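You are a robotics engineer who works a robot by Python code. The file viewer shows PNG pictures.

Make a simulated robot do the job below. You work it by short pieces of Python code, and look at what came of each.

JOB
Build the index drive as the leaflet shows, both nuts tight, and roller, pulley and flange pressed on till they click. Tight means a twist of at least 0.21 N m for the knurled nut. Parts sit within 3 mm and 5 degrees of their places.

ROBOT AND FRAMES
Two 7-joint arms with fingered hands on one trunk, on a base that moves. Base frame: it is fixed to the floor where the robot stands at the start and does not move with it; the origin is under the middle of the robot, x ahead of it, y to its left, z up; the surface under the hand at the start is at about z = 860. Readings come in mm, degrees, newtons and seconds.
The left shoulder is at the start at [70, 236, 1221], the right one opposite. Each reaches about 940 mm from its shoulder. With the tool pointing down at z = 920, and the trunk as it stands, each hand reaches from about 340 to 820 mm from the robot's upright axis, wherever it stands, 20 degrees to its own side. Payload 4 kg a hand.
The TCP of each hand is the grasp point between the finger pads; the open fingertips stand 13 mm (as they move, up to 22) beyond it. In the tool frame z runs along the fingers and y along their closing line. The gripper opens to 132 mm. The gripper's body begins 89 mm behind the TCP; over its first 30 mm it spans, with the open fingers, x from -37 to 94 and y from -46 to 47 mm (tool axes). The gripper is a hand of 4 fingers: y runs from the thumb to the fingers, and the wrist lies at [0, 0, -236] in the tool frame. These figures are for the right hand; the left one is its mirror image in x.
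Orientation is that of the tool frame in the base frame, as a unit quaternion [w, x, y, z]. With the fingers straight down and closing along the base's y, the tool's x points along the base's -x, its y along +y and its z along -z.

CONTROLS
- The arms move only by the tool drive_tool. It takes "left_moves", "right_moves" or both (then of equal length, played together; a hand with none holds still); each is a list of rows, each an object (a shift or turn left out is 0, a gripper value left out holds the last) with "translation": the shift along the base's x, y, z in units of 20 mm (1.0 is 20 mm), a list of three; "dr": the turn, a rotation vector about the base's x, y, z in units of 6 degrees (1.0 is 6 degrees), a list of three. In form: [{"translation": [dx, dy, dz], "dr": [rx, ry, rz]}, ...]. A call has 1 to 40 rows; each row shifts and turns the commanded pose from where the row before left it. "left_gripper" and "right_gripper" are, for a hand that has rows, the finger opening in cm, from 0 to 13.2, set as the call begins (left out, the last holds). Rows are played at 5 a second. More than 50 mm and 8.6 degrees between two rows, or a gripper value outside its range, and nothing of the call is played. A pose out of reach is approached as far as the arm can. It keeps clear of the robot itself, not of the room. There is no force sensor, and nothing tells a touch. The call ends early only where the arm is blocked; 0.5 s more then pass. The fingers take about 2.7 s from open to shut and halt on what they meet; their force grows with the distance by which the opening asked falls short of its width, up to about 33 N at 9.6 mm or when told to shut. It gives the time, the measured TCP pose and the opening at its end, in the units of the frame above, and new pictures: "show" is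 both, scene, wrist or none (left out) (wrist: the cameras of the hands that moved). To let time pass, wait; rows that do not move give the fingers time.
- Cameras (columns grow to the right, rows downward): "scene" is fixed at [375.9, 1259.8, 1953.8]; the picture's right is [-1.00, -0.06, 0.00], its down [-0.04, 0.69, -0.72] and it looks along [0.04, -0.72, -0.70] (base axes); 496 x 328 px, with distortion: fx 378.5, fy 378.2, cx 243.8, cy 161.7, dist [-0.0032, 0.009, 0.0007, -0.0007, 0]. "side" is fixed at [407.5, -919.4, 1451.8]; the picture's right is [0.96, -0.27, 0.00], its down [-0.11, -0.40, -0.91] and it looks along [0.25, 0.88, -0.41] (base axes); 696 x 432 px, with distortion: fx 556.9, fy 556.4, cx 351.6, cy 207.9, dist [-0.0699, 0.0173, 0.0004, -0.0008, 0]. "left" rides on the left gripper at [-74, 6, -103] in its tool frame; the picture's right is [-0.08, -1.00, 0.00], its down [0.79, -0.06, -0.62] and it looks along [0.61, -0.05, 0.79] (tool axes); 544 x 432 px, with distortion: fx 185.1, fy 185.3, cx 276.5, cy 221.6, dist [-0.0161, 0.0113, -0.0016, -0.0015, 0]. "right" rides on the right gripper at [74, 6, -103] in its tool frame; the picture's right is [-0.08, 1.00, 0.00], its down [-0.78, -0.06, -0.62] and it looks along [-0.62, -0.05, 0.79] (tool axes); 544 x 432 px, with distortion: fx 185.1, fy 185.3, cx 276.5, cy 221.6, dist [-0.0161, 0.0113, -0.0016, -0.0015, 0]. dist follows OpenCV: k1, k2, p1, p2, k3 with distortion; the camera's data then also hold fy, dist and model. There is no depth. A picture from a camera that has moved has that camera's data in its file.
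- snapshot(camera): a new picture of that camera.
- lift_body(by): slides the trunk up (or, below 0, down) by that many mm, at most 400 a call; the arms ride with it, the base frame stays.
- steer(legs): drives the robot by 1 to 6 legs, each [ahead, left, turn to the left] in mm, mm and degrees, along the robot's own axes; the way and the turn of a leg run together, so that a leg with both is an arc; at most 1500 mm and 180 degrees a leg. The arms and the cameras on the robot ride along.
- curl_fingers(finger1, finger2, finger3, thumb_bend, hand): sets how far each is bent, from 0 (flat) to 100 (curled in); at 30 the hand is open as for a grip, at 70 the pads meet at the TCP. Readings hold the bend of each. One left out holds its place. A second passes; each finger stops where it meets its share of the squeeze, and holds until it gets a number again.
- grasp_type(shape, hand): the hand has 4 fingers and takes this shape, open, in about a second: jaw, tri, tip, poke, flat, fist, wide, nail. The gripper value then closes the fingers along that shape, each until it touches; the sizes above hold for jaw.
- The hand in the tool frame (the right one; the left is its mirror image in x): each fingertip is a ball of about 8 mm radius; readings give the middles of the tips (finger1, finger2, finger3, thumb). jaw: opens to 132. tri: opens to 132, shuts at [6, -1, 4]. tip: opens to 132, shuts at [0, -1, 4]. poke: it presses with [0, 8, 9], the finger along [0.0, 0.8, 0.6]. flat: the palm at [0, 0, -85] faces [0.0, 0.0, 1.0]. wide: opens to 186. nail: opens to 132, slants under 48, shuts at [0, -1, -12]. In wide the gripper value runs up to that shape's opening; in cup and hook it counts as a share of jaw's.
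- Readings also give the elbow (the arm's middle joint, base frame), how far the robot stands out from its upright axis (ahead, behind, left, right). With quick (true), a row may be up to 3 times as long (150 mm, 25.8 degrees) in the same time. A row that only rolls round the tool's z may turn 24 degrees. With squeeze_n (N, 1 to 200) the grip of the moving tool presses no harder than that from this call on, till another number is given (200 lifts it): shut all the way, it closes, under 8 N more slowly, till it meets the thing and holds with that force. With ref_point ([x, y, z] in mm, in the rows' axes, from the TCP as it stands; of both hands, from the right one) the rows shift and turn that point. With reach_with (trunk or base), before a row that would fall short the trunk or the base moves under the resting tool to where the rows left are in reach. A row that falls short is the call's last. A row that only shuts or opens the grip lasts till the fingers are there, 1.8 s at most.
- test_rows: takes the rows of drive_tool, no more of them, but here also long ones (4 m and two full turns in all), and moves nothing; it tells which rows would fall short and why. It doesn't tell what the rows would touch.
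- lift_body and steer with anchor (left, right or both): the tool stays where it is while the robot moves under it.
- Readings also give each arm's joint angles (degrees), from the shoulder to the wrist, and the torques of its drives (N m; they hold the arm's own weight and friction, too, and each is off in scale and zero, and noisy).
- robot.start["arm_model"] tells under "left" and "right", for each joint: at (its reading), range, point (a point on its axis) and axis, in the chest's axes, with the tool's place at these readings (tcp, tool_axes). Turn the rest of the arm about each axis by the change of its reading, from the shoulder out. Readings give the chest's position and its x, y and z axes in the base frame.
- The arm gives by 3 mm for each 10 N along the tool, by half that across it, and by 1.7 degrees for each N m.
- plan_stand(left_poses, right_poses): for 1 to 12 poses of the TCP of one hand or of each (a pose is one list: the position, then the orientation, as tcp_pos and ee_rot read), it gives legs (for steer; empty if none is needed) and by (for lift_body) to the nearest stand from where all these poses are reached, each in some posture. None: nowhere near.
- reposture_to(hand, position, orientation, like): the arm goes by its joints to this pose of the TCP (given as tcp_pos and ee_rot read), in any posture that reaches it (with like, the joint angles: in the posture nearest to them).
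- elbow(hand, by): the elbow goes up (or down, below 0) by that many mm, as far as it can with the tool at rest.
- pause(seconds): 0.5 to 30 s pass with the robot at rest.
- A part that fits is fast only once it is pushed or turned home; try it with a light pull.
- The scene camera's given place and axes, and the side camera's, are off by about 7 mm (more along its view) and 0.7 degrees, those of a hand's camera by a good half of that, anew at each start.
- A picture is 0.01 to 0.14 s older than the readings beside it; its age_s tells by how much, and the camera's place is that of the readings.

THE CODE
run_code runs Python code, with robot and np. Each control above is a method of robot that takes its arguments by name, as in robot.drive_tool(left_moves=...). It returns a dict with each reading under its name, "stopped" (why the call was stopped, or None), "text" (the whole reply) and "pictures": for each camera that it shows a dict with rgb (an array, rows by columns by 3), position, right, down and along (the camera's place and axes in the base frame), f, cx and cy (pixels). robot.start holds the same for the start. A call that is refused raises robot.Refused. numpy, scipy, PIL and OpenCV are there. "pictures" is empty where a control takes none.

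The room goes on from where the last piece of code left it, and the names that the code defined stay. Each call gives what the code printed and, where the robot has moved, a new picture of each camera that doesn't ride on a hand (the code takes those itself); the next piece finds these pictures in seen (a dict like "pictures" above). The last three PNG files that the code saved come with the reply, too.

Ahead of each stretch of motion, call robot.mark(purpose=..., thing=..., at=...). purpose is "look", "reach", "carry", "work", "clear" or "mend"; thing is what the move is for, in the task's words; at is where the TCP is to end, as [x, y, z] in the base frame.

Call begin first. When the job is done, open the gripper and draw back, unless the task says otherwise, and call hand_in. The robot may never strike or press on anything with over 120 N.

Request:
begin()

```text
The code runs in /workdir/runs/start0.
time: 0.0
left_tcp_pos: [319.0, 460.9, 1186.5]
left_ee_rot: [-0.001, 0.0, 1.0, 0.0]
left_grip_width: 131.6
left_shape: jaw
left_bend: [30.0, 30.0, 30.0, 30.0]
left_fingertips: [[-22.7, 74.1, 4.9], [0.3, 73.7, 5.3], [23.0, 73.3, 5.3], [-0.6, -75.9, 4.6]]
left_joint angles: [18.5, 143.5, -6.6, 119.7, -74.9, 51.7, -155.4]
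left_joint torques: [4.22, 10.31, 5.79, -5.98, 0.03, -0.06, 0.07]
left_elbow: [10.0, 443.5, 1492.9]
right_tcp_pos: [485.1, 10.5, 1143.7]
right_ee_rot: [-0.001, 0.0, 1.0, 0.0]
right_grip_width: 131.8
right_shape: jaw
right_bend: [30.0, 30.0, 30.0, 30.0]
right_fingertips: [[23.0, 74.3, 4.5], [0.2, 73.9, 5.3], [-23.3, 73.8, 5.2], [-0.6, -74.9, 3.6]]
right_joint angles: [130.9, 7.1, -103.1, 89.1, -83.7, 40.6, 79.6]
right_joint torques: [17.23, 3.32, 5.72, -4.66, -0.08, -0.01, 0.01]
right_elbow: [338.5, -249.2, 1443.6]
trunk travel left (down, up): [-700.0, 240.0]
robot x, y, heading: [-3.1, 1.4, 0.0]
stands out: [535.0, 288.0, 544.0, 312.0]
chest position: [4.7, 1.5, 1219.6]
chest axes: [[1.0, 0.0, -0.0024], [0.0, 1.0, -0.0015], [0.0024, 0.0015, 1.0]]
at 0 s; pictures: scene, side
```

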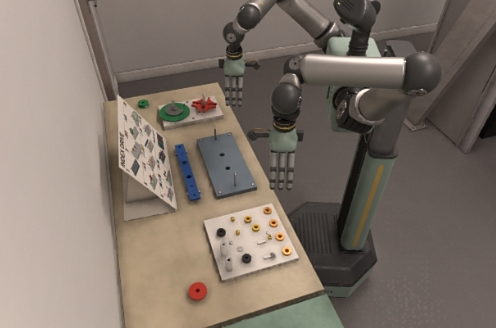

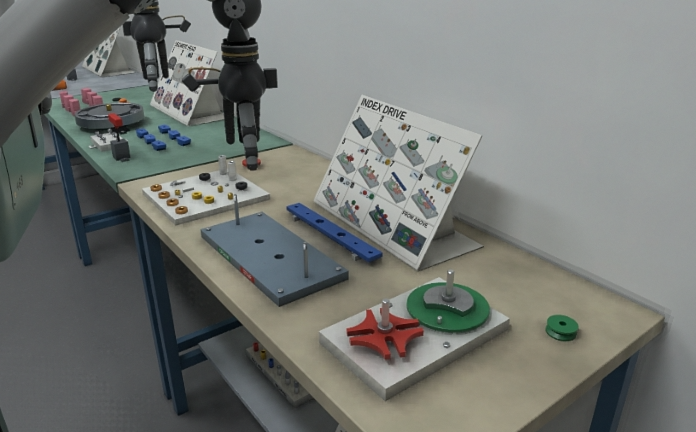

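```python
import numpy as np, cv2
from PIL import Image
print(robot.start.keys())
print(robot.start['text'] if 'text' in robot.start else '')
P={}
for c in ['scene','side','left','right']:
    r=robot.snapshot(camera=c)
    p=r['pictures'][c]; P[c]=p
    print(c,{k:v for k,v in p.items() if k!='rgb'})
def save(a,name,s=2,crop=None):
    if isinstance(a,dict): a=a['rgb']
    if crop: a=a[crop[1]:crop[3],crop[0]:crop[2]]
    Image.fromarray(cv2.resize(np.ascontiguousarray(a),None,fx=s,fy=s,interpolation=cv2.INTER_CUBIC)).save(name)
save(P['left'],'l.png');save(P['right'],'r.png');save(P['side'],'s.png',5,(300,80,500,280))
print(robot.start['arm_model'])
```

```text
dict_keys(['stopped', 'text', 'time', 'left_tcp_pos', 'left_ee_rot', 'left_grip_width', 'left_shape', 'left_bend', 'left_fingertips', 'left_joint angles', 'left_joint torques', 'left_elbow', 'right_tcp_pos', 'right_ee_rot', 'right_grip_width', 'right_shape', 'right_bend', 'right_fingertips', 'right_joint angles', 'right_joint torques', 'right_elbow', 'trunk travel left (down, up)', 'robot x, y, heading', 'stands out', 'chest position', 'chest axes', 'pictures', 'arm_model'])
time: 0.0
left_tcp_pos: [319.0, 460.9, 1186.5]
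left_ee_rot: [-0.001, 0.0, 1.0, 0.0]
left_grip_width: 131.6
left_shape: jaw
left_bend: [30.0, 30.0, 30.0, 30.0]
left_fingertips: [[-22.7, 74.1, 4.9], [0.3, 73.7, 5.3], [23.0, 73.3, 5.3], [-0.6, -75.9, 4.6]]
left_joint angles: [18.5, 143.5, -6.6, 119.7, -74.9, 51.7, -155.4]
left_joint torques: [4.22, 10.31, 5.79, -5.98, 0.03, -0.06, 0.07]
left_elbow: [10.0, 443.5, 1492.9]
right_tcp_pos: [485.1, 10.5, 1143.7]
right_ee_rot: [-0.001, 0.0, 1.0, 0.0]
right_grip_width: 131.8
right_shape: jaw
right_bend: [30.0, 30.0, 30.0, 30.0]
right_fingertips: [[23.0, 74.3, 4.5], [0.2, 73.9, 5.3], [-23.3, 73.8, 5.2], [-0.6, -74.9, 3.6]]
right_joint angles: [130.9, 7.1, -103.1, 89.1, -83.7, 40.6, 79.6]
right_joint torques: [17.23, 3.32, 5.72, -4.66, -0.08, -0.01, 0.01]
right_elbow: [338.5, -249.2, 1443.6]
trunk travel left (down, up): [-700.0, 240.0]
robot x, y, heading: [-3.1, 1.4, 0.0]
stands out: [535.0, 288.0, 544.0, 312.0]
chest position: [4.7, 1.5, 1219.6]
chest axes: [[1.0, 0.0, -0.0024], [0.0, 1.0, -0.0015], [0.0024, 0.0015, 1.0]]
scene {'position': array([ 375.9, 1259.8, 1953.8]), 'right': array([-0.9982, -0.0599,  0.    ]), 'down': array([-0.0416,  0.6939, -0.7188]), 'along': array([ 0.0431, -0.7175, -0.6952]), 'f': 378.5, 'cx': 243.8, 'cy': 161.7, 'fy': 378.2, 'dist': array([-0.0032,  0.009 ,  0.0007, -0.0007,  0.    ]), 'model': 'radial', 'age_s': 0.024}
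side {'position': array([ 407.5, -919.4, 1451.8]), 'right': array([ 0.963 , -0.2696,  0.    ]), 'down': array([-0.1111, -0.3968, -0.9112]), 'along': array([ 0.2457,  0.8774, -0.412 ]), 'f': 556.9, 'cx': 351.6, 'cy': 207.9, 'fy': 556.4, 'dist': array([-0.0699,  0.0173,  0.0004, -0.0008,  0.    ]), 'model': 'radial', 'age_s': 0.055}
left {'position': array([ 394.1,  466.5, 1289.3]), 'right': array([ 0.0773, -0.997 ,  0.0012]), 'down': array([-0.784, -0.06 ,  0.618]), 'along': array([-0.6161, -0.0487, -0.7862]), 'f': 185.1, 'cx': 276.5, 'cy': 221.6, 'fy': 185.3, 'dist': array([-0.0161,  0.0113, -0.0016, -0.0015,  0.    ]), 'model': 'radial', 'age_s': 0.047}
right {'position': array([ 411.1,   14.4, 1247.5]), 'right': array([ 0.0765,  0.9971, -0.0018]), 'down': array([ 0.7858, -0.0591,  0.6157]), 'along': array([ 0.6138, -0.0486, -0.788 ]), 'f': 185.1, 'cx': 276.5, 'cy': 221.6, 'fy': 185.3, 'dist': array([-0.0161,  0.0113, -0.0016, -0.0015,  0.    ]), 'model': 'radial', 'age_s': 0.038}
{'left': {'at': [18.46, 143.46, -6.61, 119.67, -74.86, 51.73, -155.45], 'range': [[-66.0, 170.0], [-23.0, 147.0], [-147.0, 147.0], [2.0, 144.0], [-84.0, 84.0], [-115.0, 115.0], [-172.0, 172.0]], 'point': [[67.0, 160.4, 0.7], [67.0, 233.6, 0.8], [40.3, 295.6, 80.2], [8.2, 443.0, 273.5], [286.3, 400.6, 253.9], [312.0, 456.7, 205.4], [312.3, 456.8, 150.5]], 'axis': [[0.0, -1.0, -0.0015], [0.9478, -0.0005, 0.319], [0.2563, -0.5943, -0.7624], [0.0796, 0.799, -0.5961], [-0.2543, -0.5619, -0.7872], [-0.9096, 0.4155, -0.0028], [-0.0039, -0.0019, 1.0]], 'slides': [False, False, False, False, False, False, False], 'tcp': [313.0, 457.2, -30.9], 'tool_axes': [[-1.0, -0.0001, -0.0039], [-0.0001, 1.0, 0.0019], [0.0039, 0.0019, -1.0]]}, 'right': {'at': [130.92, 7.09, -103.14, 89.14, -83.66, 40.57, 79.56], 'range':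 [[-66.0, 170.0], [-23.0, 147.0], [-147.0, 147.0], [2.0, 144.0], [-84.0, 84.0], [-115.0, 115.0], [-172.0, 172.0]], 'point': [[67.0, -164.1, 0.2], [67.0, -237.4, 0.1], [145.0, -250.3, 68.0], [334.4, -250.2, 223.6], [428.2, 15.6, 221.4], [478.6, 6.5, 161.9], [478.8, 6.6, 106.9]], 'axis': [[0.0, -1.0, -0.0015], [0.6569, 0.0012, -0.754], [0.7482, -0.1244, 0.6517], [-0.6186, 0.2244, 0.753], [0.7445, -0.1389, 0.653], [0.1813, 0.9834, 0.0025], [0.0038, 0.0018, -1.0]], 'slides': [False, False, False, False, False, False, False], 'tcp': [479.5, 6.9, -74.4], 'tool_axes': [[-1.0, 0.0001, -0.0038], [0.0001, 1.0, 0.0018], [0.0038, 0.0018, -1.0]]}}
at 0 s; pictures: l.png, r.png, s.png
```

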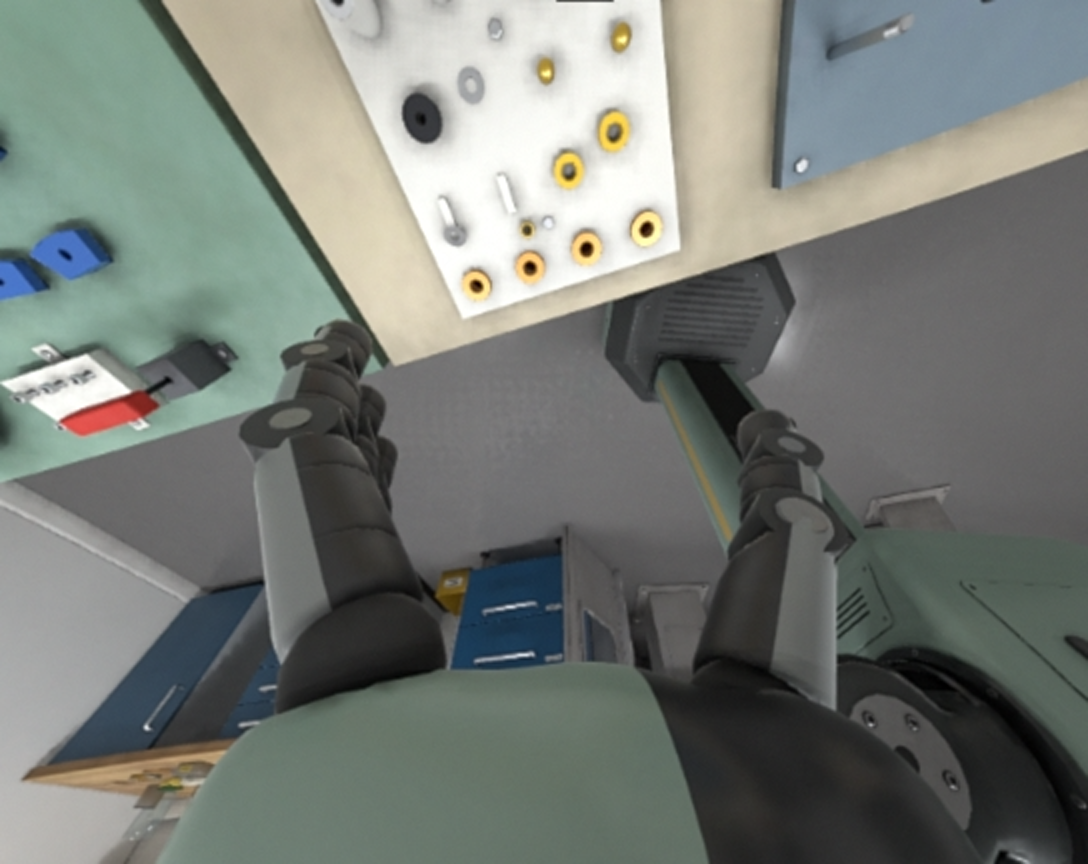

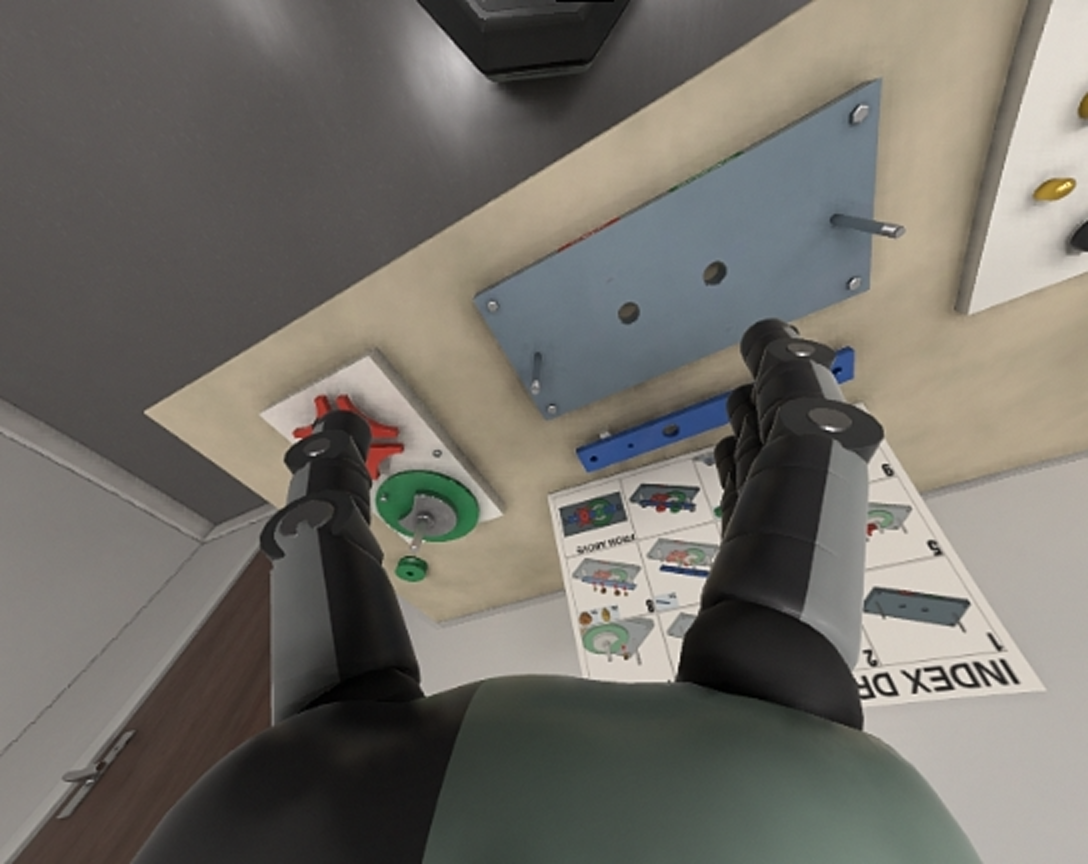

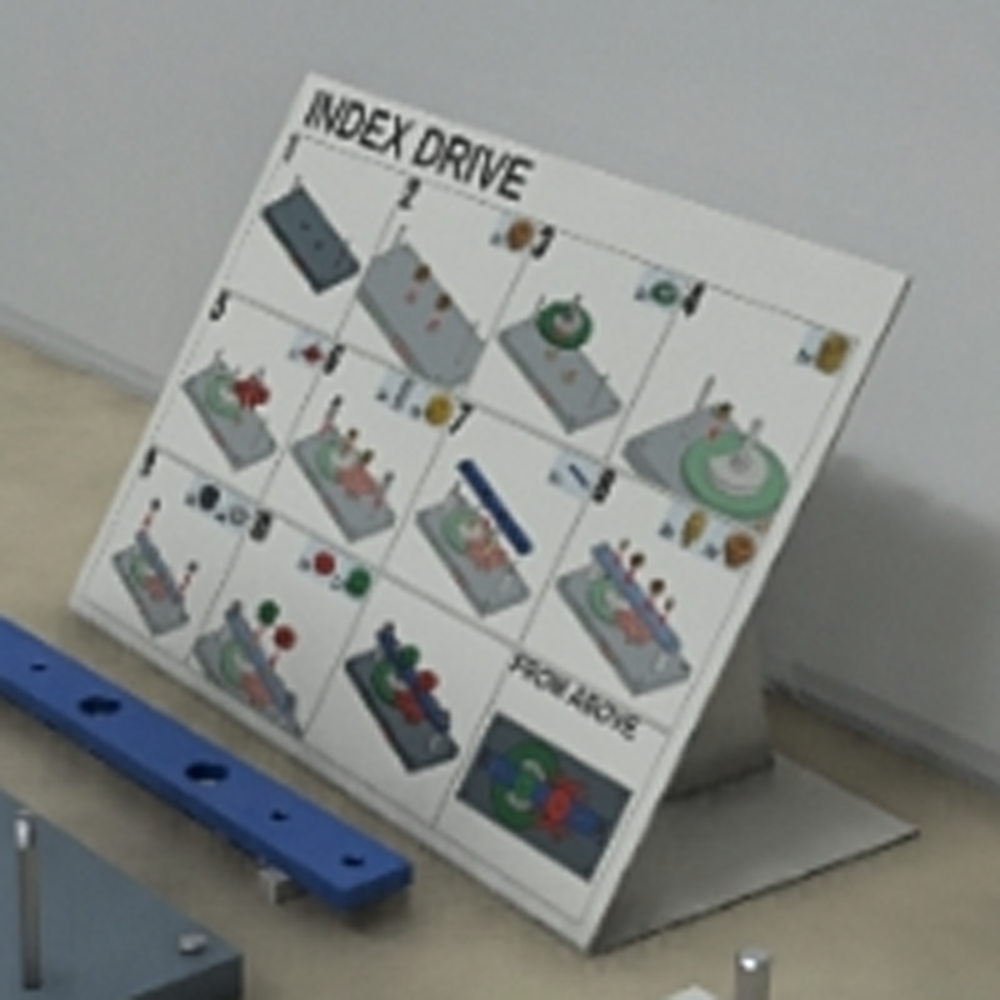

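```python
save(P['side'],'a.png',6,(130,140,290,240))
save(P['side'],'b.png',4,(190,180,600,410))
save(P['scene'],'c.png',4,(90,70,330,320))
```

```text
at 0 s; pictures: a.png, b.png, c.png
```

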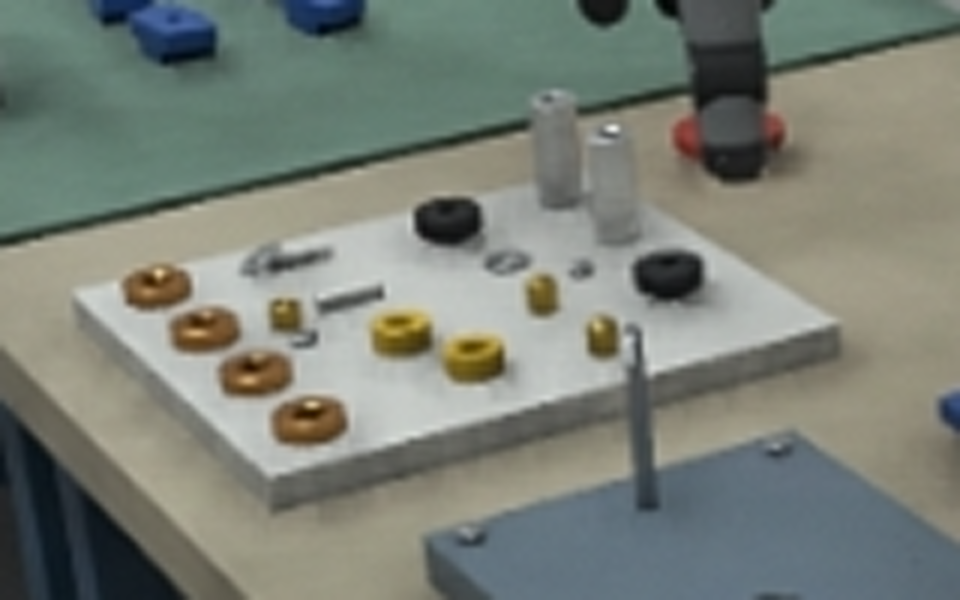

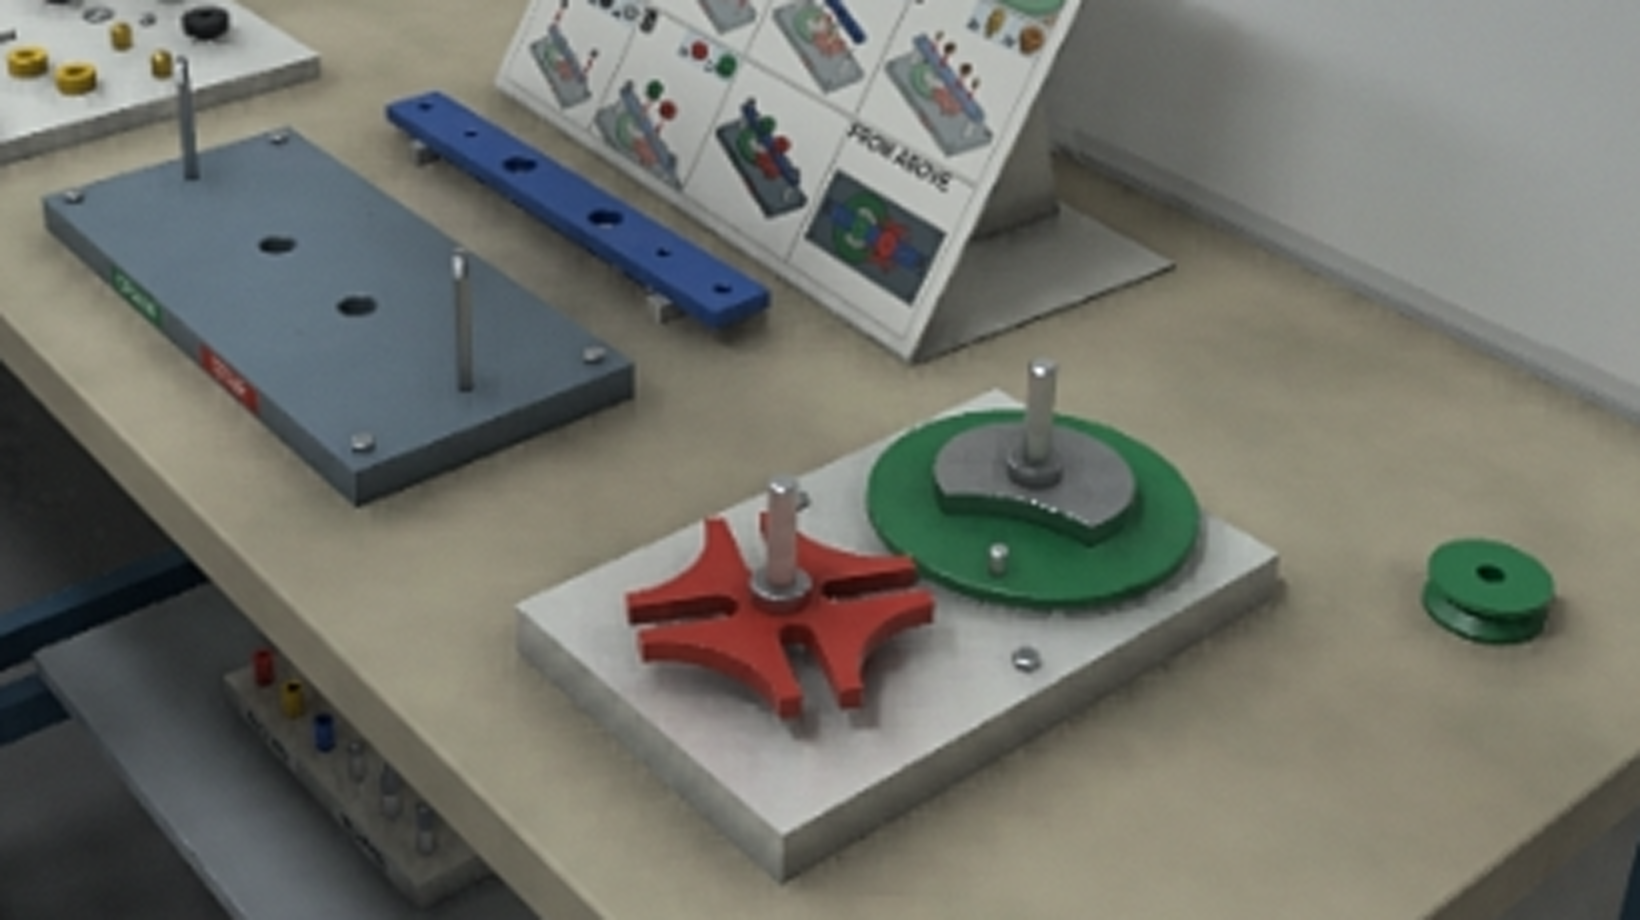

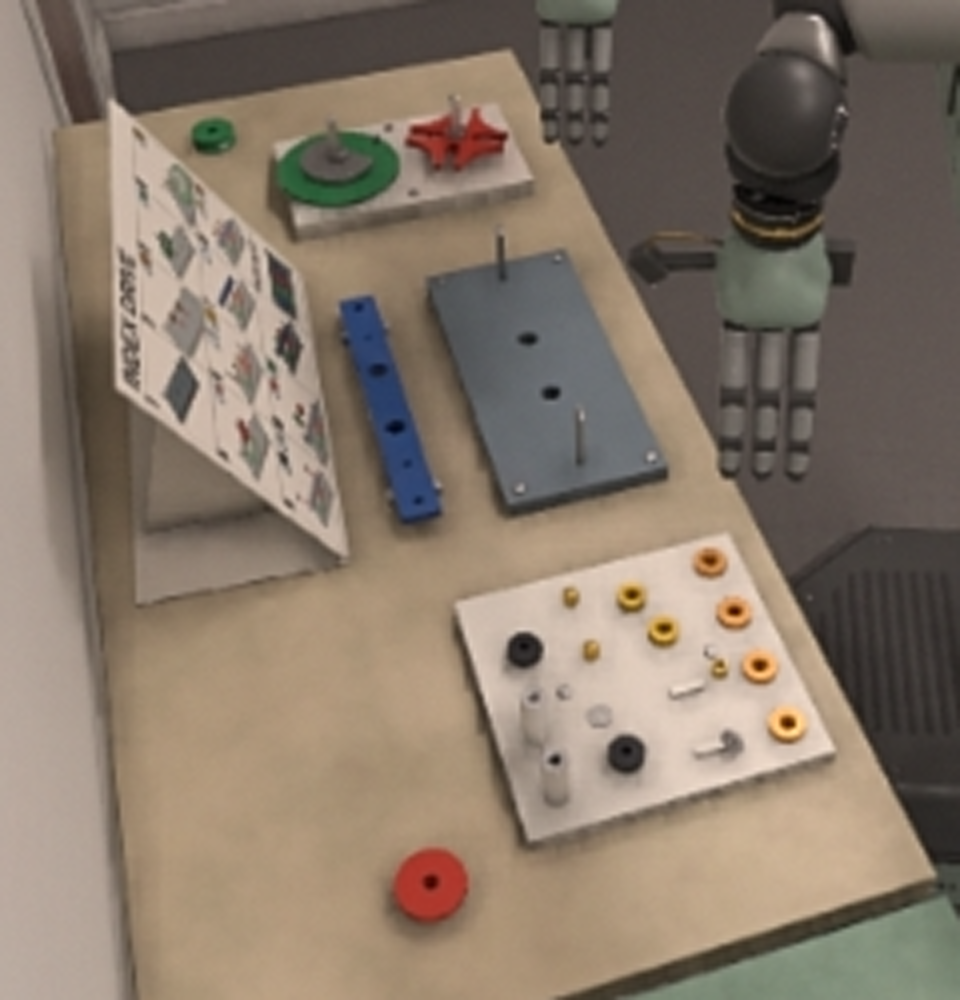

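```python
from scipy.spatial.transform import Rotation as Rot
from scipy.optimize import least_squares
np.set_printoptions(precision=2,suppress=True,linewidth=160)
def Kof(p): return np.array([[p['f'],0,p['cx']],[0,p['fy'],p['cy']],[0,0,1.]])
def Rof(p):
    M=np.array([p['right'],p['down'],p['along']]); u,s,vt=np.linalg.svd(M); return u@vt
def proj(p,X):
    X=np.atleast_2d(np.array(X,float)); c=(X-p['position'])@Rof(p).T
    uv,_=cv2.projectPoints(c,np.zeros(3),np.zeros(3),Kof(p),np.array(p['dist'],float)); return uv.reshape(-1,2).squeeze()
def ray(p,uv):
    n=cv2.undistortPointsIter(np.array(uv,float).reshape(-1,1,2),Kof(p),np.array(p['dist'],float),None,None,(3,50,1e-9)).reshape(-1,2)
    d=np.c_[n,np.ones(len(n))]@Rof(p); return (d/np.linalg.norm(d,axis=1)[:,None]).squeeze()
def onz(p,uv,z):
    d=np.atleast_2d(ray(p,uv)); t=(z-p['position'][2])/d[:,2]; return (p['position']+d*t[:,None]).squeeze()
def tri(obs):
    A=np.zeros((3,3));b=np.zeros(3)
    for p,uv in obs:
        d=ray(p,uv);M=np.eye(3)-np.outer(d,d);A+=M;b+=M@p['position']
    X=np.linalg.solve(A,b); return X,[float(np.round(np.linalg.norm(proj(p,X)-uv),1)) for p,uv in obs]
def U(uv,s,o=(0,0)): return (np.array(uv,float)+.5)/s-.5+np.array(o[:2])
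S=lambda uv:(P['side'],U(uv,4,(190,180))); SA=lambda uv:(P['side'],U(uv,6,(130,140))); C=lambda uv:(P['scene'],U(uv,4,(90,70)))
Rr=lambda uv:(P['right'],U(uv,2)); L=lambda uv:(P['left'],U(uv,2)); SL=lambda uv:(P['side'],U(uv,5,(300,80)))
pts={
'holeL':[S((277,244)),C((551,392)),Rr((714,272))],
'holeR':[S((356,305)),C((528,338)),Rr((628,312))],
'studL0':[S((191,178)),C((580,462)),Rr((836,219)),L((832,53))],
'studL1':[S((182,60)),C((580,408)),Rr((901,232)),L((909,21))],
'studR0':[S((465,389)),C((503,279)),Rr((538,355))],
'studR1':[S((459,255)),C((499,230)),Rr((535,390))],
'screwFL':[S((72,196)),C((651,457)),Rr((860,114)),L((801,164))],
'screwBL':[S((279,137)),C((519,488)),Rr((854,284))],
'screwFR':[S((362,440)),C((558,258)),Rr((492,305))],
'screwBR':[S((594,353)),C((440,281)),Rr((552,408))],
'bridgeR':[S((722,289)),C((359,307)),Rr((593,459))],
'bridgeL':[S((425,106)),C((418,500)),Rr((840,369))],
'bridgeBigR':[S((604,217)),C((378,369)),Rr((671,430))],
'drivertop':[S((1042,366)),C((332,122)),Rr((415,546))],
'startop':[S((781,484)),C((455,98))],
'pulley':[S((1490,573)),C((212,130)),Rr((411,571))],
'bush1':[SA((310,408)),C((710,560)),L((647,227))],
'bush4':[SA((157,277)),C((788,721)),L((477,285))],
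'yel1':[SA((474,348)),C((631,594)),L((614,130))],
'knurl':[SA((448,209)),C((626,751)),L((421,118))],
'leafTL':[SL((308,72)),C((117,388)),Rr((1045,690))],
'leafTR':[SL((908,276)),C((111,99))],
'leafBR':[SL((588,950)),Rr((549,494))],
'leafBL':[SL((70,606)),C((346,556))],
}
W={}
for k,o in pts.items():
    X,e=tri(o);W[k]=X;print(k,X,e)
```

```text
holeL [506.99 171.3  874.08] [5.4, 2.2, 7.5]
holeR [538.12  91.42 875.37] [5.3, 2.5, 6.7]
studL0 [469.5  263.61 877.51] [4.8, 3.2, 7.3, 5.3]
studL1 [469.49 263.8  952.07] [4.5, 3.2, 9.0, 7.6]
studR0 [575.8   -3.08 876.12] [4.5, 2.7, 6.1]
studR1 [576.11  -2.22 948.45] [5.2, 3.3, 7.8]
screwFL [402.1  253.94 878.79] [5.2, 3.2, 9.6, 5.0]
screwBL [526.12 307.31 876.  ] [5.0, 1.7, 8.7]
screwFR [518.9 -40.9 879.6] [4.8, 3.0, 7.2]
screwBR [643.05   7.32 878.94] [4.8, 2.8, 5.7]
bridgeR [724.89  54.43 878.01] [4.6, 2.7, 5.2]
bridgeL [618.84 329.02 876.62] [4.5, 1.6, 6.6]
bridgeBigR [687.14 150.87 877.5 ] [4.8, 2.3, 5.4]
drivertop [ 789.13 -178.67  955.46] [4.6, 3.0, 5.4]
startop [ 656.35 -217.3   952.67] [1.8, 0.6]
pulley [ 966.99 -267.05  873.21] [4.5, 2.5, 3.8]
bush1 [342.89 384.95 886.87] [2.9, 3.4, 6.7]
bush4 [275.84 549.5  884.12] [3.9, 3.3, 6.1]
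yel1 [410.75 428.41 887.45] [2.8, 3.4, 7.3]
knurl [405.97 588.34 888.66] [3.7, 3.5, 8.2]
leafTL [ 819.64  436.1  1121.85] [4.7, 2.4, 12.2]
leafTR [ 945.56   48.94 1122.2 ] [3.0, 1.6]
leafBR [794.69 -21.74 875.18] [1.1, 0.8]
leafBL [674.39 399.35 866.1 ] [0.5, 0.4]
at 0 s; pictures: none, as the robot has not moved
```

```python
for uv in [(146,411),(500,192),(810,0),(442,626)]: print('tableR',onz(P['right'],U(uv,2),860))
for uv in [(392,364),(1087,150),(160,0)]: print('tableL',onz(P['left'],U(uv,2),860))
for uv in [(487,76),(588,72),(630,0),(420,0)]: print('base',onz(P['right'],U(uv,2),150),onz(P['right'],U(uv,2),50))
print('flange',onz(*C((430,882)),875))
def rectify(p,TL,TR,BL,w=1400,h=1000):
    gx,gy=np.meshgrid(np.linspace(-.03,1.03,w),np.linspace(-.03,1.03,h))
    X=TL+gx[...,None]*(TR-TL)+gy[...,None]*(BL-TL)
    uv=projv(p,X.reshape(-1,3)).reshape(h,w,2).astype(np.float32)
    return cv2.remap(p['rgb'],uv[...,0],uv[...,1],cv2.INTER_CUBIC)
def projv(p,X):
    c=(X-p['position'])@Rof(p).T; x=c[:,0]/c[:,2];y=c[:,1]/c[:,2];k1,k2,p1,p2,k3=p['dist'];r2=x*x+y*y
    rad=1+k1*r2+k2*r2*r2+k3*r2**3
    xd=x*rad+2*p1*x*y+p2*(r2+2*x*x);yd=y*rad+p1*(r2+2*y*y)+2*p2*x*y
    uv=np.c_[xd*p['f']+p['cx'],yd*p['fy']+p['cy']]; uv[c[:,2]<=1]=-1e4
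    return uv
src=np.float32([U(q,5,(300,80)) for q in [(308,72),(908,276),(588,950),(70,606)]]);dst=np.float32([(0,0),(1400,0),(1400,1000),(0,1000)])
Image.fromarray(cv2.warpPerspective(P['side']['rgb'],cv2.getPerspectiveTransform(src,dst),(1400,1000),flags=cv2.INTER_LANCZOS4)).save('a.png')
help(robot.drive_tool)
print([m for m in dir(robot) if not m.startswith('_')])
```

```text
tableR [ 624.47 -511.37  860.  ]
tableR [433.05 -34.44 860.  ]
tableR [344.23 195.14 860.  ]
tableR [1197.3  -289.87  860.  ]
tableL [169.4  652.92 860.  ]
tableL [425.49 -11.73 860.  ]
tableL [454.3 764.8 860. ]
base [ 270.61 -117.23  150.  ] [ 257.81 -129.22   50.  ]
base [280.58  96.66 150.  ] [268.68 104.16  50.  ]
base [190.56 179.81 150.  ] [170.47 194.88  50.  ]
base [ 160.98 -226.53  150.  ] [ 138.19 -248.48   50.  ]
flange [550.41 714.54 875.  ]
Help on function call in module __main__:

call(**given)

['Refused', 'start']
at 0 s; pictures: a.png
```

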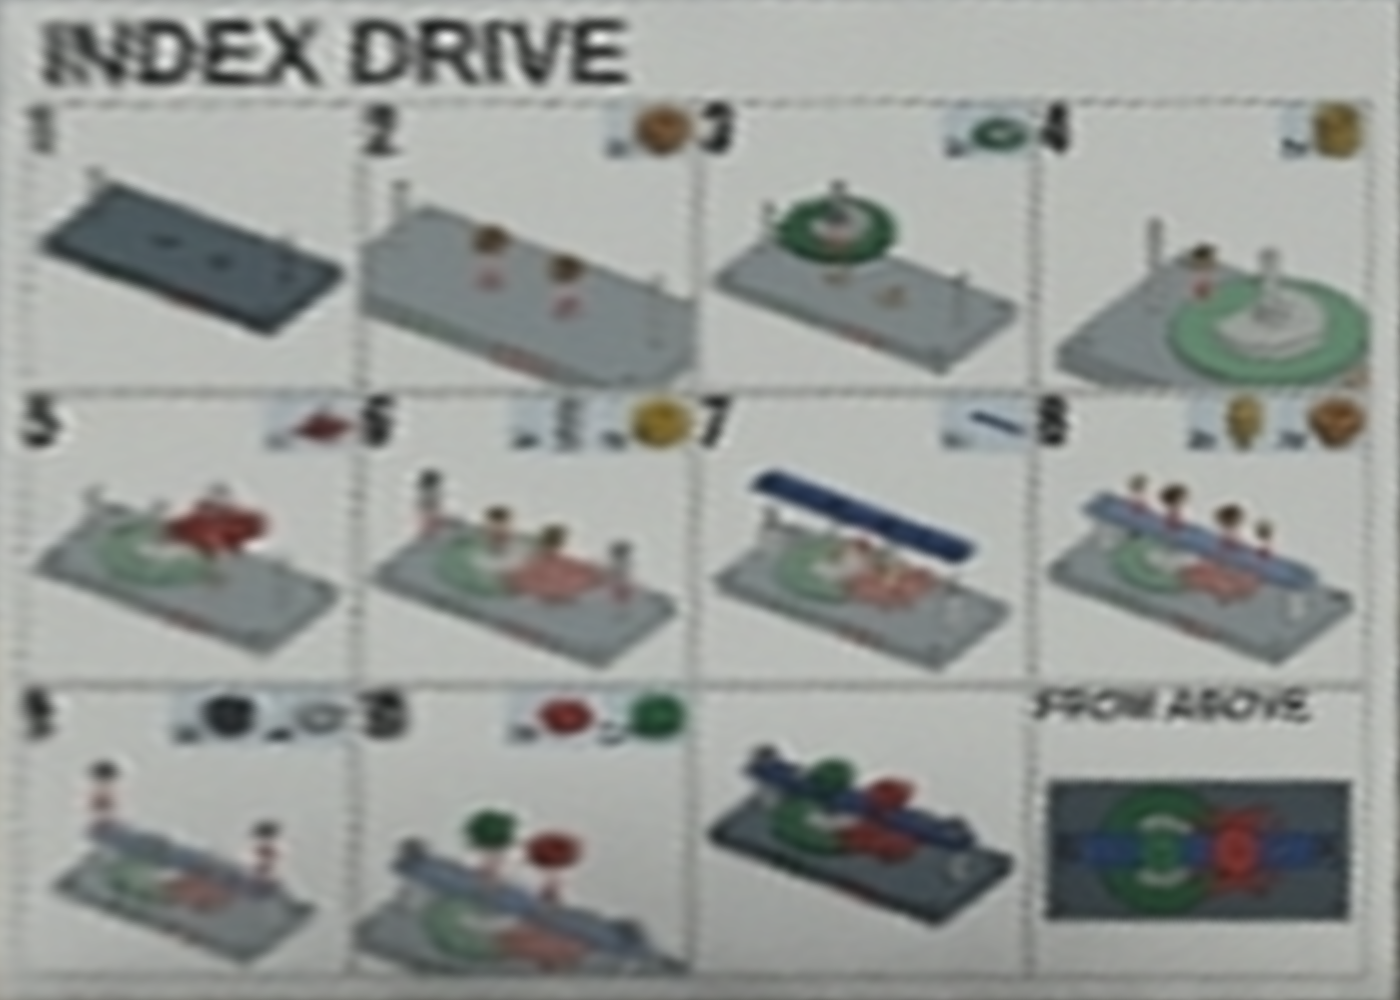

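```python
TH=np.radians(21.4); eu=np.array([np.cos(TH),np.sin(TH),0]); ev=np.array([-np.sin(TH),np.cos(TH),0]); ez=np.array([0,0,1.])
def T(u,v,z): return u*eu+v*ev+z*ez
def iT(X): X=np.array(X); return np.stack([X@eu,X@ev,X@ez],-1)
for k in W: print(k,iT(W[k]))
p,uv=S((35,655)); d=ray(p,uv)
for v in [540,500,400,300]:
    t=(v-p['position']@ev)/(d@ev); print('shelf',iT(p['position']+t*d))
print('leg foot',iT(onz(P['side'],(182,412),0)))
def Rq(q): return Rot.from_quat([q[1],q[2],q[3],q[0]])
def qR(R): q=R.as_quat(); return [float(q[3]),float(q[0]),float(q[1]),float(q[2])]
R0=Rq([0,0,1,0])
def Rdown(yaw): return Rot.from_euler('z',21.4+yaw,degrees=True)*R0   # yaw from bench frame
def pose(X,R): return [float(x) for x in X]+qR(R)
print(robot.plan_stand(right_poses=[pose(T(803,-602,875),Rdown(0)),pose(T(534,-25,960),Rdown(0)),pose(T(696,-67,880),Rdown(0))],left_poses=[pose(T(773,465,875),Rdown(180)),pose(T(534,-210,960),Rdown(180)),pose(T(457,233,880),Rdown(180))])['text'])
```

```text
holeL [534.54 -25.49 874.08]
holeR [ 534.38 -111.23  875.37]
studL0 [533.32  74.13 877.51]
studL1 [533.38  74.3  952.07]
studR0 [ 534.98 -212.97  876.12]
studR1 [ 535.58 -212.28  948.45]
screwFL [467.03  89.71 878.79]
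screwBL [601.98  94.16 876.  ]
screwFR [ 468.2  -227.41  879.6 ]
screwBR [ 601.38 -227.82  878.94]
bridgeR [ 694.77 -213.82  878.01]
bridgeL [696.23  80.53 876.62]
bridgeBigR [ 694.81 -110.25  877.5 ]
drivertop [ 669.53 -454.29  955.46]
startop [ 531.81 -441.81  952.67]
pulley [ 802.88 -601.47  873.21]
bush1 [459.71 233.3  886.87]
bush4 [457.32 410.97 884.12]
yel1 [538.75 249.   887.45]
knurl [592.66 399.65 888.66]
leafTL [ 922.26  106.97 1121.85]
leafTR [ 898.23 -299.45 1122.2 ]
leafBR [ 731.97 -310.2   875.18]
leafBL [773.6  125.75 866.1 ]
shelf [549.89 540.   244.81]
shelf [536.79 500.   276.07]
shelf [504.04 400.   354.21]
shelf [471.28 300.   432.34]
leg foot [449.79 524.06  -0.  ]
legs: [[225.0, -75.0, 0.0], [0.0, 0.0, 30.0]]
by: -100.0
at 0 s; pictures: scene, side
```

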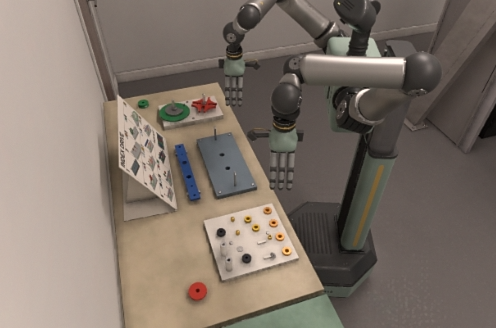

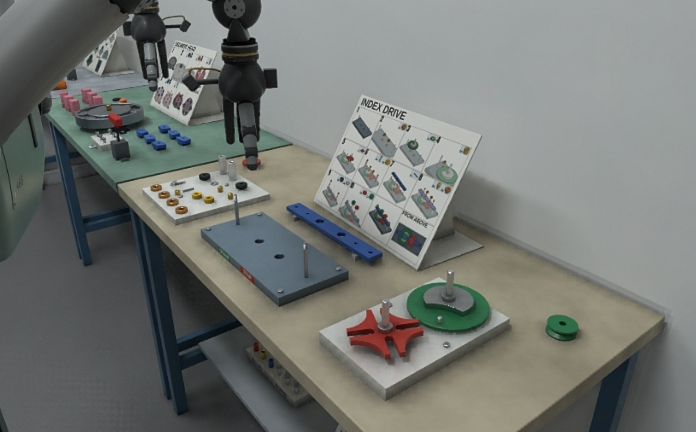

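```python
AM=robot.start['arm_model']
def fk(side,q,full=False):
    m=AM[side];R=np.eye(3);t=np.zeros(3);pts=[];axs=[]
    for i in range(7):
        a=np.array(m['axis'][i]);a=a/np.linalg.norm(a);p=np.array(m['point'][i])
        pts.append(R@p+t);axs.append(R@a)
        Ri=Rot.from_rotvec(a*np.radians(q[i]-m['at'][i])).as_matrix()
        t=R@(p-Ri@p)+t;R=R@Ri
    X=R@np.array(m['tcp'])+t;Rt=R@np.array(m['tool_axes']).T
    return (X,Rt,np.array(pts),np.array(axs)) if full else (X,Rt)
def ik(side,X,R,q0,chest,head,wm=0.0):
    Rc=Rot.from_euler('z',head,degrees=True).as_matrix();Xc=Rc.T@(X-chest);Rt=Rc.T@R.as_matrix()
    rg=np.array(AM[side]['range']);q0=np.clip(q0,rg[:,0]+1.1,rg[:,1]-1.1)
    def f(q):
        x,r=fk(side,q);return np.r_[x-Xc,300*Rot.from_matrix(r@Rt.T).as_rotvec(),0.002*(q-q0),wm*((q-rg.mean(1))/(rg[:,1]-rg[:,0])*2)**4]
    s=least_squares(f,q0,bounds=(rg[:,0]+1,rg[:,1]-1),max_nfev=60)
    return s.x,np.linalg.norm(s.fun[:6])
qL=np.array(robot.start['left_joint angles']);qR_=np.array(robot.start['right_joint angles'])
print(fk('left',qL),fk('right',qR_))
for su,cz in [(120,1220)]:
    chest=T(su+8,-68,cz)
    for name,side,X in [('bush','left',T(458,233,885)),('bush4','left',T(458,411,885)),('holeL','left',T(534,-25,885)),('holeR','left',T(534,-111,885)),('studR','left',T(534,-212,960)),('flange','left',T(773,465,875)),('driver','right',T(670,-454,940)),('holeL','right',T(534,-25,940)),('bridge','right',T(696,-67,880)),('pulley','right',T(803,-601,875))]:
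        for yaw in [0,90,180,-90]:
            q,e=ik(side,X,Rdown(yaw),qL if side=='left' else qR_,chest,21.4,wm=0.5)
            print(name,side,yaw,q.round(0),round(e,1))
```

```text
(array([312.79, 457.34, -30.67]), array([[-1., -0.,  0.],
       [-0.,  1.,  0.],
       [-0.,  0., -1.]])) (array([479.43,   6.98, -74.22]), array([[-1.,  0.,  0.],
       [ 0.,  1.,  0.],
       [-0.,  0., -1.]]))
bush left 0 [ -41.  127.   22.  141.  -54.   -1. -109.] 0.0
bush left 90 [-41. 126.  22. 141. -54.  -1. -19.] 0.0
bush left 180 [ 112.   69. -121.  141.  -77.   -3.   69.] 0.0
bush left -90 [ -52.  146.   33.  143.  -55.   -4. -171.] 72.2
bush4 left 0 [  -7.  119.  -22.  125.  -50.    8. -146.] 0.0
bush4 left 90 [ -4. 115. -22. 125. -55.   7. -57.] 0.0
bush4 left 180 [ -4. 115. -22. 125. -55.   7.  33.] 0.0
bush4 left -90 [ -50.  146.   13.  143.  -55.  -19. -171.] 169.2
holeL left 0 [-65. 146.  60. 130. -55.   5. -88.] 79.3
holeL left 90 [-65. 146.  60. 130. -55.   5.   2.] 79.3
holeL left 180 [-65. 146.  60. 130. -55.   5.  92.] 79.3
holeL left -90 [ -65.  146.   62.  133.  -57.    3. -171.] 83.1
holeR left 0 [-65. 146.  62. 131. -50.   5. -85.] 139.2
holeR left 90 [-65. 146.  62. 131. -50.   5.   5.] 139.2
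holeR left 180 [-65. 146.  62. 131. -50.   5.  95.] 139.1
holeR left -90 [ -65.  146.   63.  132.  -51.    4. -171.] 140.3
studR left 0 [-65. 146.  74. 130. -52.  11. -80.] 194.4
studR left 90 [-65. 146.  74. 130. -52.  11.  10.] 194.3
studR left 180 [-65. 146.  74. 130. -52.  11. 100.] 194.3
studR left -90 [ -65.  146.   74.  130.  -52.   11. -170.] 194.3
flange left 0 [ -65.  146.    8.   61.  -28.   44. -140.] 24.5
flange left 90 [-65. 146.   8.  61. -28.  44. -50.] 24.5
flange left 180 [-65. 146.   8.  61. -28.  44.  40.] 24.5
flange left -90 [ -65.  146.  -25.   49.   48.   59. -171.] 119.6
driver right 0 [ 119.   51. -130.   93.  -73.   17.   38.] 0.0
driver right 90 [ 120.   51. -130.   93.  -73.   17.  -52.] 0.0
driver right 180 [ 120.   50. -131.   93.  -72.   18. -141.] 0.0
driver right -90 [ 119.   51. -129.   93.  -74.   17.  128.] 0.0
holeL right 0 [ 117.    2. -113.  109.  -61.   19.  107.] 0.0
holeL right 90 [ 118.    2. -113.  109.  -60.   19.   17.] 0.0
holeL right 180 [ 118.    2. -114.  110.  -60.   19.  -73.] 0.0
holeL right -90 [ 99.   6. -97.  94. -83.  15. 171.] 62.7
bridge right 0 [ 104.    1. -120.   76.  -65.   21.   75.] 0.0
bridge right 90 [ 105.    1. -120.   76.  -64.   21.  -14.] 0.0
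bridge right 180 [ 105.    1. -122.   77.  -63.   22. -103.] 0.0
bridge right -90 [ 100.    3. -113.   74.  -71.   16.  162.] 0.0
pulley right 0 [  92.   27. -146.   20.  -63.   50.    6.] 14.4
pulley right 90 [  92.   27. -146.   20.  -63.   50.  -84.] 14.4
pulley right 180 [  94.   28. -146.   24.  -62.   49. -171.] 14.9
pulley right -90 [  92.   27. -146.   20.  -63.   50.   96.] 14.4
at 0 s; pictures: none, as the robot has not moved
```

```python
print(AM['left']['axis'],AM['right']['axis'])
for su,cz in [(120,1220),(140,1220),(120,1120),(120,1320)]:
    chest=T(su+8,-68,cz);print('---',su,cz)
    for name,side,X in [('bush','left',T(458,233,885)),('bush4','left',T(458,411,885)),('spacer','left',T(650,400,920)),('holeL','left',T(534,-25,885)),('holeR','left',T(534,-111,885)),('studL','left',T(534,74,980)),('studR','left',T(534,-212,980)),('flange','left',T(773,465,875)),('pulley','right',T(803,-601,875))]:
        for yaw in [180 if side=='left' else 0]:
            q,e=ik(side,X,Rdown(yaw),np.array([115,20,-115,100,-60,15,80.]),chest,21.4,wm=0.5)
            print(name,side,yaw,q.round(0),round(e,1),'elbow',fk(side,q,True)[2][3].round(0))
```

```text
[[0.0, -1.0, -0.0015], [0.9478, -0.0005, 0.319], [0.2563, -0.5943, -0.7624], [0.0796, 0.799, -0.5961], [-0.2543, -0.5619, -0.7872], [-0.9096, 0.4155, -0.0028], [-0.0039, -0.0019, 1.0]] [[0.0, -1.0, -0.0015], [0.6569, 0.0012, -0.754], [0.7482, -0.1244, 0.6517], [-0.6186, 0.2244, 0.753], [0.7445, -0.1389, 0.653], [0.1813, 0.9834, 0.0025], [0.0038, 0.0018, -1.0]]
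--- 120 1220
bush left 180 [ 116.   68. -126.  141.  -75.   -3.   69.] 0.0 elbow [212. 547.  51.]
bush4 left 180 [ 26.  99. -37. 123. -77.   1.  29.] 0.0 elbow [ 74. 580.  43.]
spacer left 180 [ 118.   60. -130.   88.  -75.   14.   25.] 0.0 elbow [248. 523.  74.]
holeL left 180 [ 110.   15. -117.  118.  -62.    7.  100.] 0.0 elbow [394. 297. 106.]
holeR left 180 [ 109.    1. -114.  108.  -62.   11.  105.] 0.0 elbow [400. 214. 103.]
studL left 180 [ 126.   33. -119.  129.  -65.   19.   92.] 0.0 elbow [322. 400. 170.]
studR left 180 [ 121.  -12. -109.   93.  -62.   29.  107.] 0.0 elbow [358. 131. 164.]
flange left 180 [  95.   31. -143.   27.  -66.   46.    5.] 0.0 elbow [377. 394.   3.]
pulley right 0 [  92.   27. -146.   20.  -63.   50.    6.] 14.4 elbow [ 386. -377.  -14.]
--- 140 1220
bush left 180 [  99.   73. -107.  143.  -83.   -4.   70.] 5.9 elbow [199. 556.  14.]
bush4 left 180 [ 33. 102. -46. 126. -74.   1.  29.] 0.0 elbow [ 57. 578.  56.]
spacer left 180 [ 119.   64. -130.   93.  -76.   12.   26.] 0.0 elbow [231. 534.  71.]
holeL left 180 [ 110.   15. -117.  122.  -62.    6.  104.] 0.0 elbow [393. 296. 108.]
holeR left 180 [ 109.    1. -114.  111.  -61.   10.  108.] 0.0 elbow [399. 212. 105.]
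studL left 180 [ 127.   34. -118.  133.  -65.   18.   95.] 0.0 elbow [319. 404. 172.]
studR left 180 [ 121.  -12. -107.   97.  -62.   28.  111.] 0.0 elbow [356. 132. 167.]
flange left 180 [  97.   38. -130.   38.  -71.   31.    2.] 0.0 elbow [355. 430.  18.]
pulley right 0 [  92.   27. -146.   21.  -66.   51.    4.] 2.3 elbow [ 385. -381.  -12.]
--- 120 1120
bush left 180 [ 136.   68. -124.  143.  -83.   18.   71.] 5.5 elbow [187. 546. 100.]
bush4 left 180 [ 143.   74. -146.  118.  -83.   10.   37.] 86.6 elbow [154. 563.  74.]
spacer left 180 [ 135.   55. -141.   88.  -80.   25.   24.] 0.0 elbow [237. 505. 139.]
holeL left 180 [ 125.   17. -114.  121.  -62.   22.  102.] 0.0 elbow [354. 307. 185.]
holeR left 180 [ 123.    4. -111.  110.  -61.   25.  107.] 0.0 elbow [364. 226. 184.]
studL left 180 [ 141.   33. -117.  126.  -68.   35.   90.] 0.0 elbow [271. 400. 230.]
studR left 180 [ 134.  -11. -107.   91.  -61.   43.  106.] 0.0 elbow [313. 139. 230.]
flange left 180 [ 104.   29. -146.   24.  -79.   50.   -5.] 3.9 elbow [378. 385.  50.]
pulley right 0 [ 103.   27. -146.   23.  -76.   49.   -2.] 20.4 elbow [ 382. -380.   46.]
--- 120 1320
bush left 180 [  87.   67. -115.  131.  -69.  -19.   61.] 0.0 elbow [227. 543. -19.]
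bush4 left 180 [ 67.  91. -92. 116. -67. -10.  23.] 0.0 elbow [ 92. 581. -10.]
spacer left 180 [  97.   61. -118.   83.  -69.    6.   23.] 0.0 elbow [261. 523.  11.]
holeL left 180 [  94.   14. -118.  110.  -63.   -5.   94.] 0.0 elbow [411. 292.  10.]
holeR left 180 [  93.    1. -117.  100.  -63.   -1.   98.] 0.0 elbow [415. 209.   6.]
studL left 180 [ 110.   32. -120.  126.  -65.    3.   90.] 0.0 elbow [362. 395.  92.]
studR left 180 [ 105.  -14. -111.   90.  -65.   15.  104.] 0.0 elbow [388. 122.  78.]
flange left 180 [  81.   27. -146.   17.  -51.   51.   14.] 2.1 elbow [377. 373. -76.]
pulley right 0 [  81.   25. -146.   16.  -49.   50.   16.] 19.8 elbow [ 380. -370.  -78.]
at 0 s; pictures: none, as the robot has not moved
```

```python
ST=dict(robot.start); LOG=[]
def upd(r):
    global ST
    ST=r
    if r.get('stopped'): print('STOPPED:',r['stopped'])
    return r
def cur(side): return np.array(ST[side+'_tcp_pos'],float),Rq(ST[side+'_ee_rot'])
def show(side,more=False):
    X,R=cur(side);print(side,'uvz',iT(X),'rot',(R*Rdown(0).inv()).as_euler('zyx',degrees=True),'w',ST[side+'_grip_width'],'q',ST[side+'_joint angles'],'t',ST['time'])
    if more: print('  tips',ST[side+'_fingertips'],'bend',ST[side+'_bend'],'tq',ST[side+'_joint torques'])
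tgt=T(45,-55,0);d=tgt[:2]-np.array([-3.1,1.4]);h=TH/2
al=np.array([[np.cos(h),np.sin(h)],[-np.sin(h),np.cos(h)]])@d*h/np.sin(h);print(al)
robot.mark(purpose='reach',thing='stand square to the bench, before the base plate',at=[float(x) for x in T(533,-46,1144)])
r=upd(robot.steer(legs=[[float(al[0]),float(al[1]),21.4]]));print(r['text'])
show('left');show('right')
```

```text
[ 57.55 -47.92]
time: 2.0
left_tcp_pos: [190.7, 511.4, 1185.8]
left_ee_rot: [-0.001, -0.188, 0.982, -0.001]
left_grip_width: 131.6
left_shape: jaw
left_bend: [30.0, 30.0, 30.0, 30.0]
left_fingertips: [[-22.7, 74.1, 4.9], [0.3, 73.7, 5.3], [23.0, 73.3, 5.3], [-0.6, -75.9, 4.6]]
left_joint angles: [18.3, 143.5, -6.6, 119.5, -74.8, 51.8, -155.5]
left_joint torques: [4.36, 11.09, 5.48, -6.08, -0.13, -0.03, 0.07]
left_elbow: [-87.8, 379.5, 1491.0]
right_tcp_pos: [511.3, 152.0, 1144.2]
right_ee_rot: [-0.001, -0.187, 0.982, -0.001]
right_grip_width: 131.8
right_shape: jaw
right_bend: [30.0, 30.0, 30.0, 30.0]
right_fingertips: [[23.0, 74.3, 4.5], [0.2, 73.9, 5.3], [-23.3, 73.8, 5.2], [-0.6, -74.9, 3.6]]
right_joint angles: [130.9, 7.0, -103.2, 89.0, -83.7, 40.7, 79.4]
right_joint torques: [17.7, 3.18, 5.93, -4.57, -0.1, 0.02, 0.05]
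right_elbow: [469.9, -139.2, 1442.2]
trunk travel left (down, up): [-700.0, 240.0]
robot x, y, heading: [65.6, -34.3, 21.7]
stands out: [536.0, 288.0, 544.0, 312.0]
chest position: [67.1, -33.2, 1221.1]
chest axes: [[0.9293, 0.3694, -0.003], [-0.3694, 0.9293, -0.0015], [0.0022, 0.0025, 1.0]]
left uvz [ 364.15  406.56 1185.8 ] rot [ 0.28  0.09 -0.13] w 131.6 q [18.3, 143.5, -6.6, 119.5, -74.8, 51.8, -155.5] t 2.0
right uvz [ 531.51  -45.04 1144.2 ] rot [ 0.16  0.09 -0.13] w 131.8 q [130.9, 7.0, -103.2, 89.0, -83.7, 40.7, 79.4] t 2.0
at 2 s; pictures: scene, side
```

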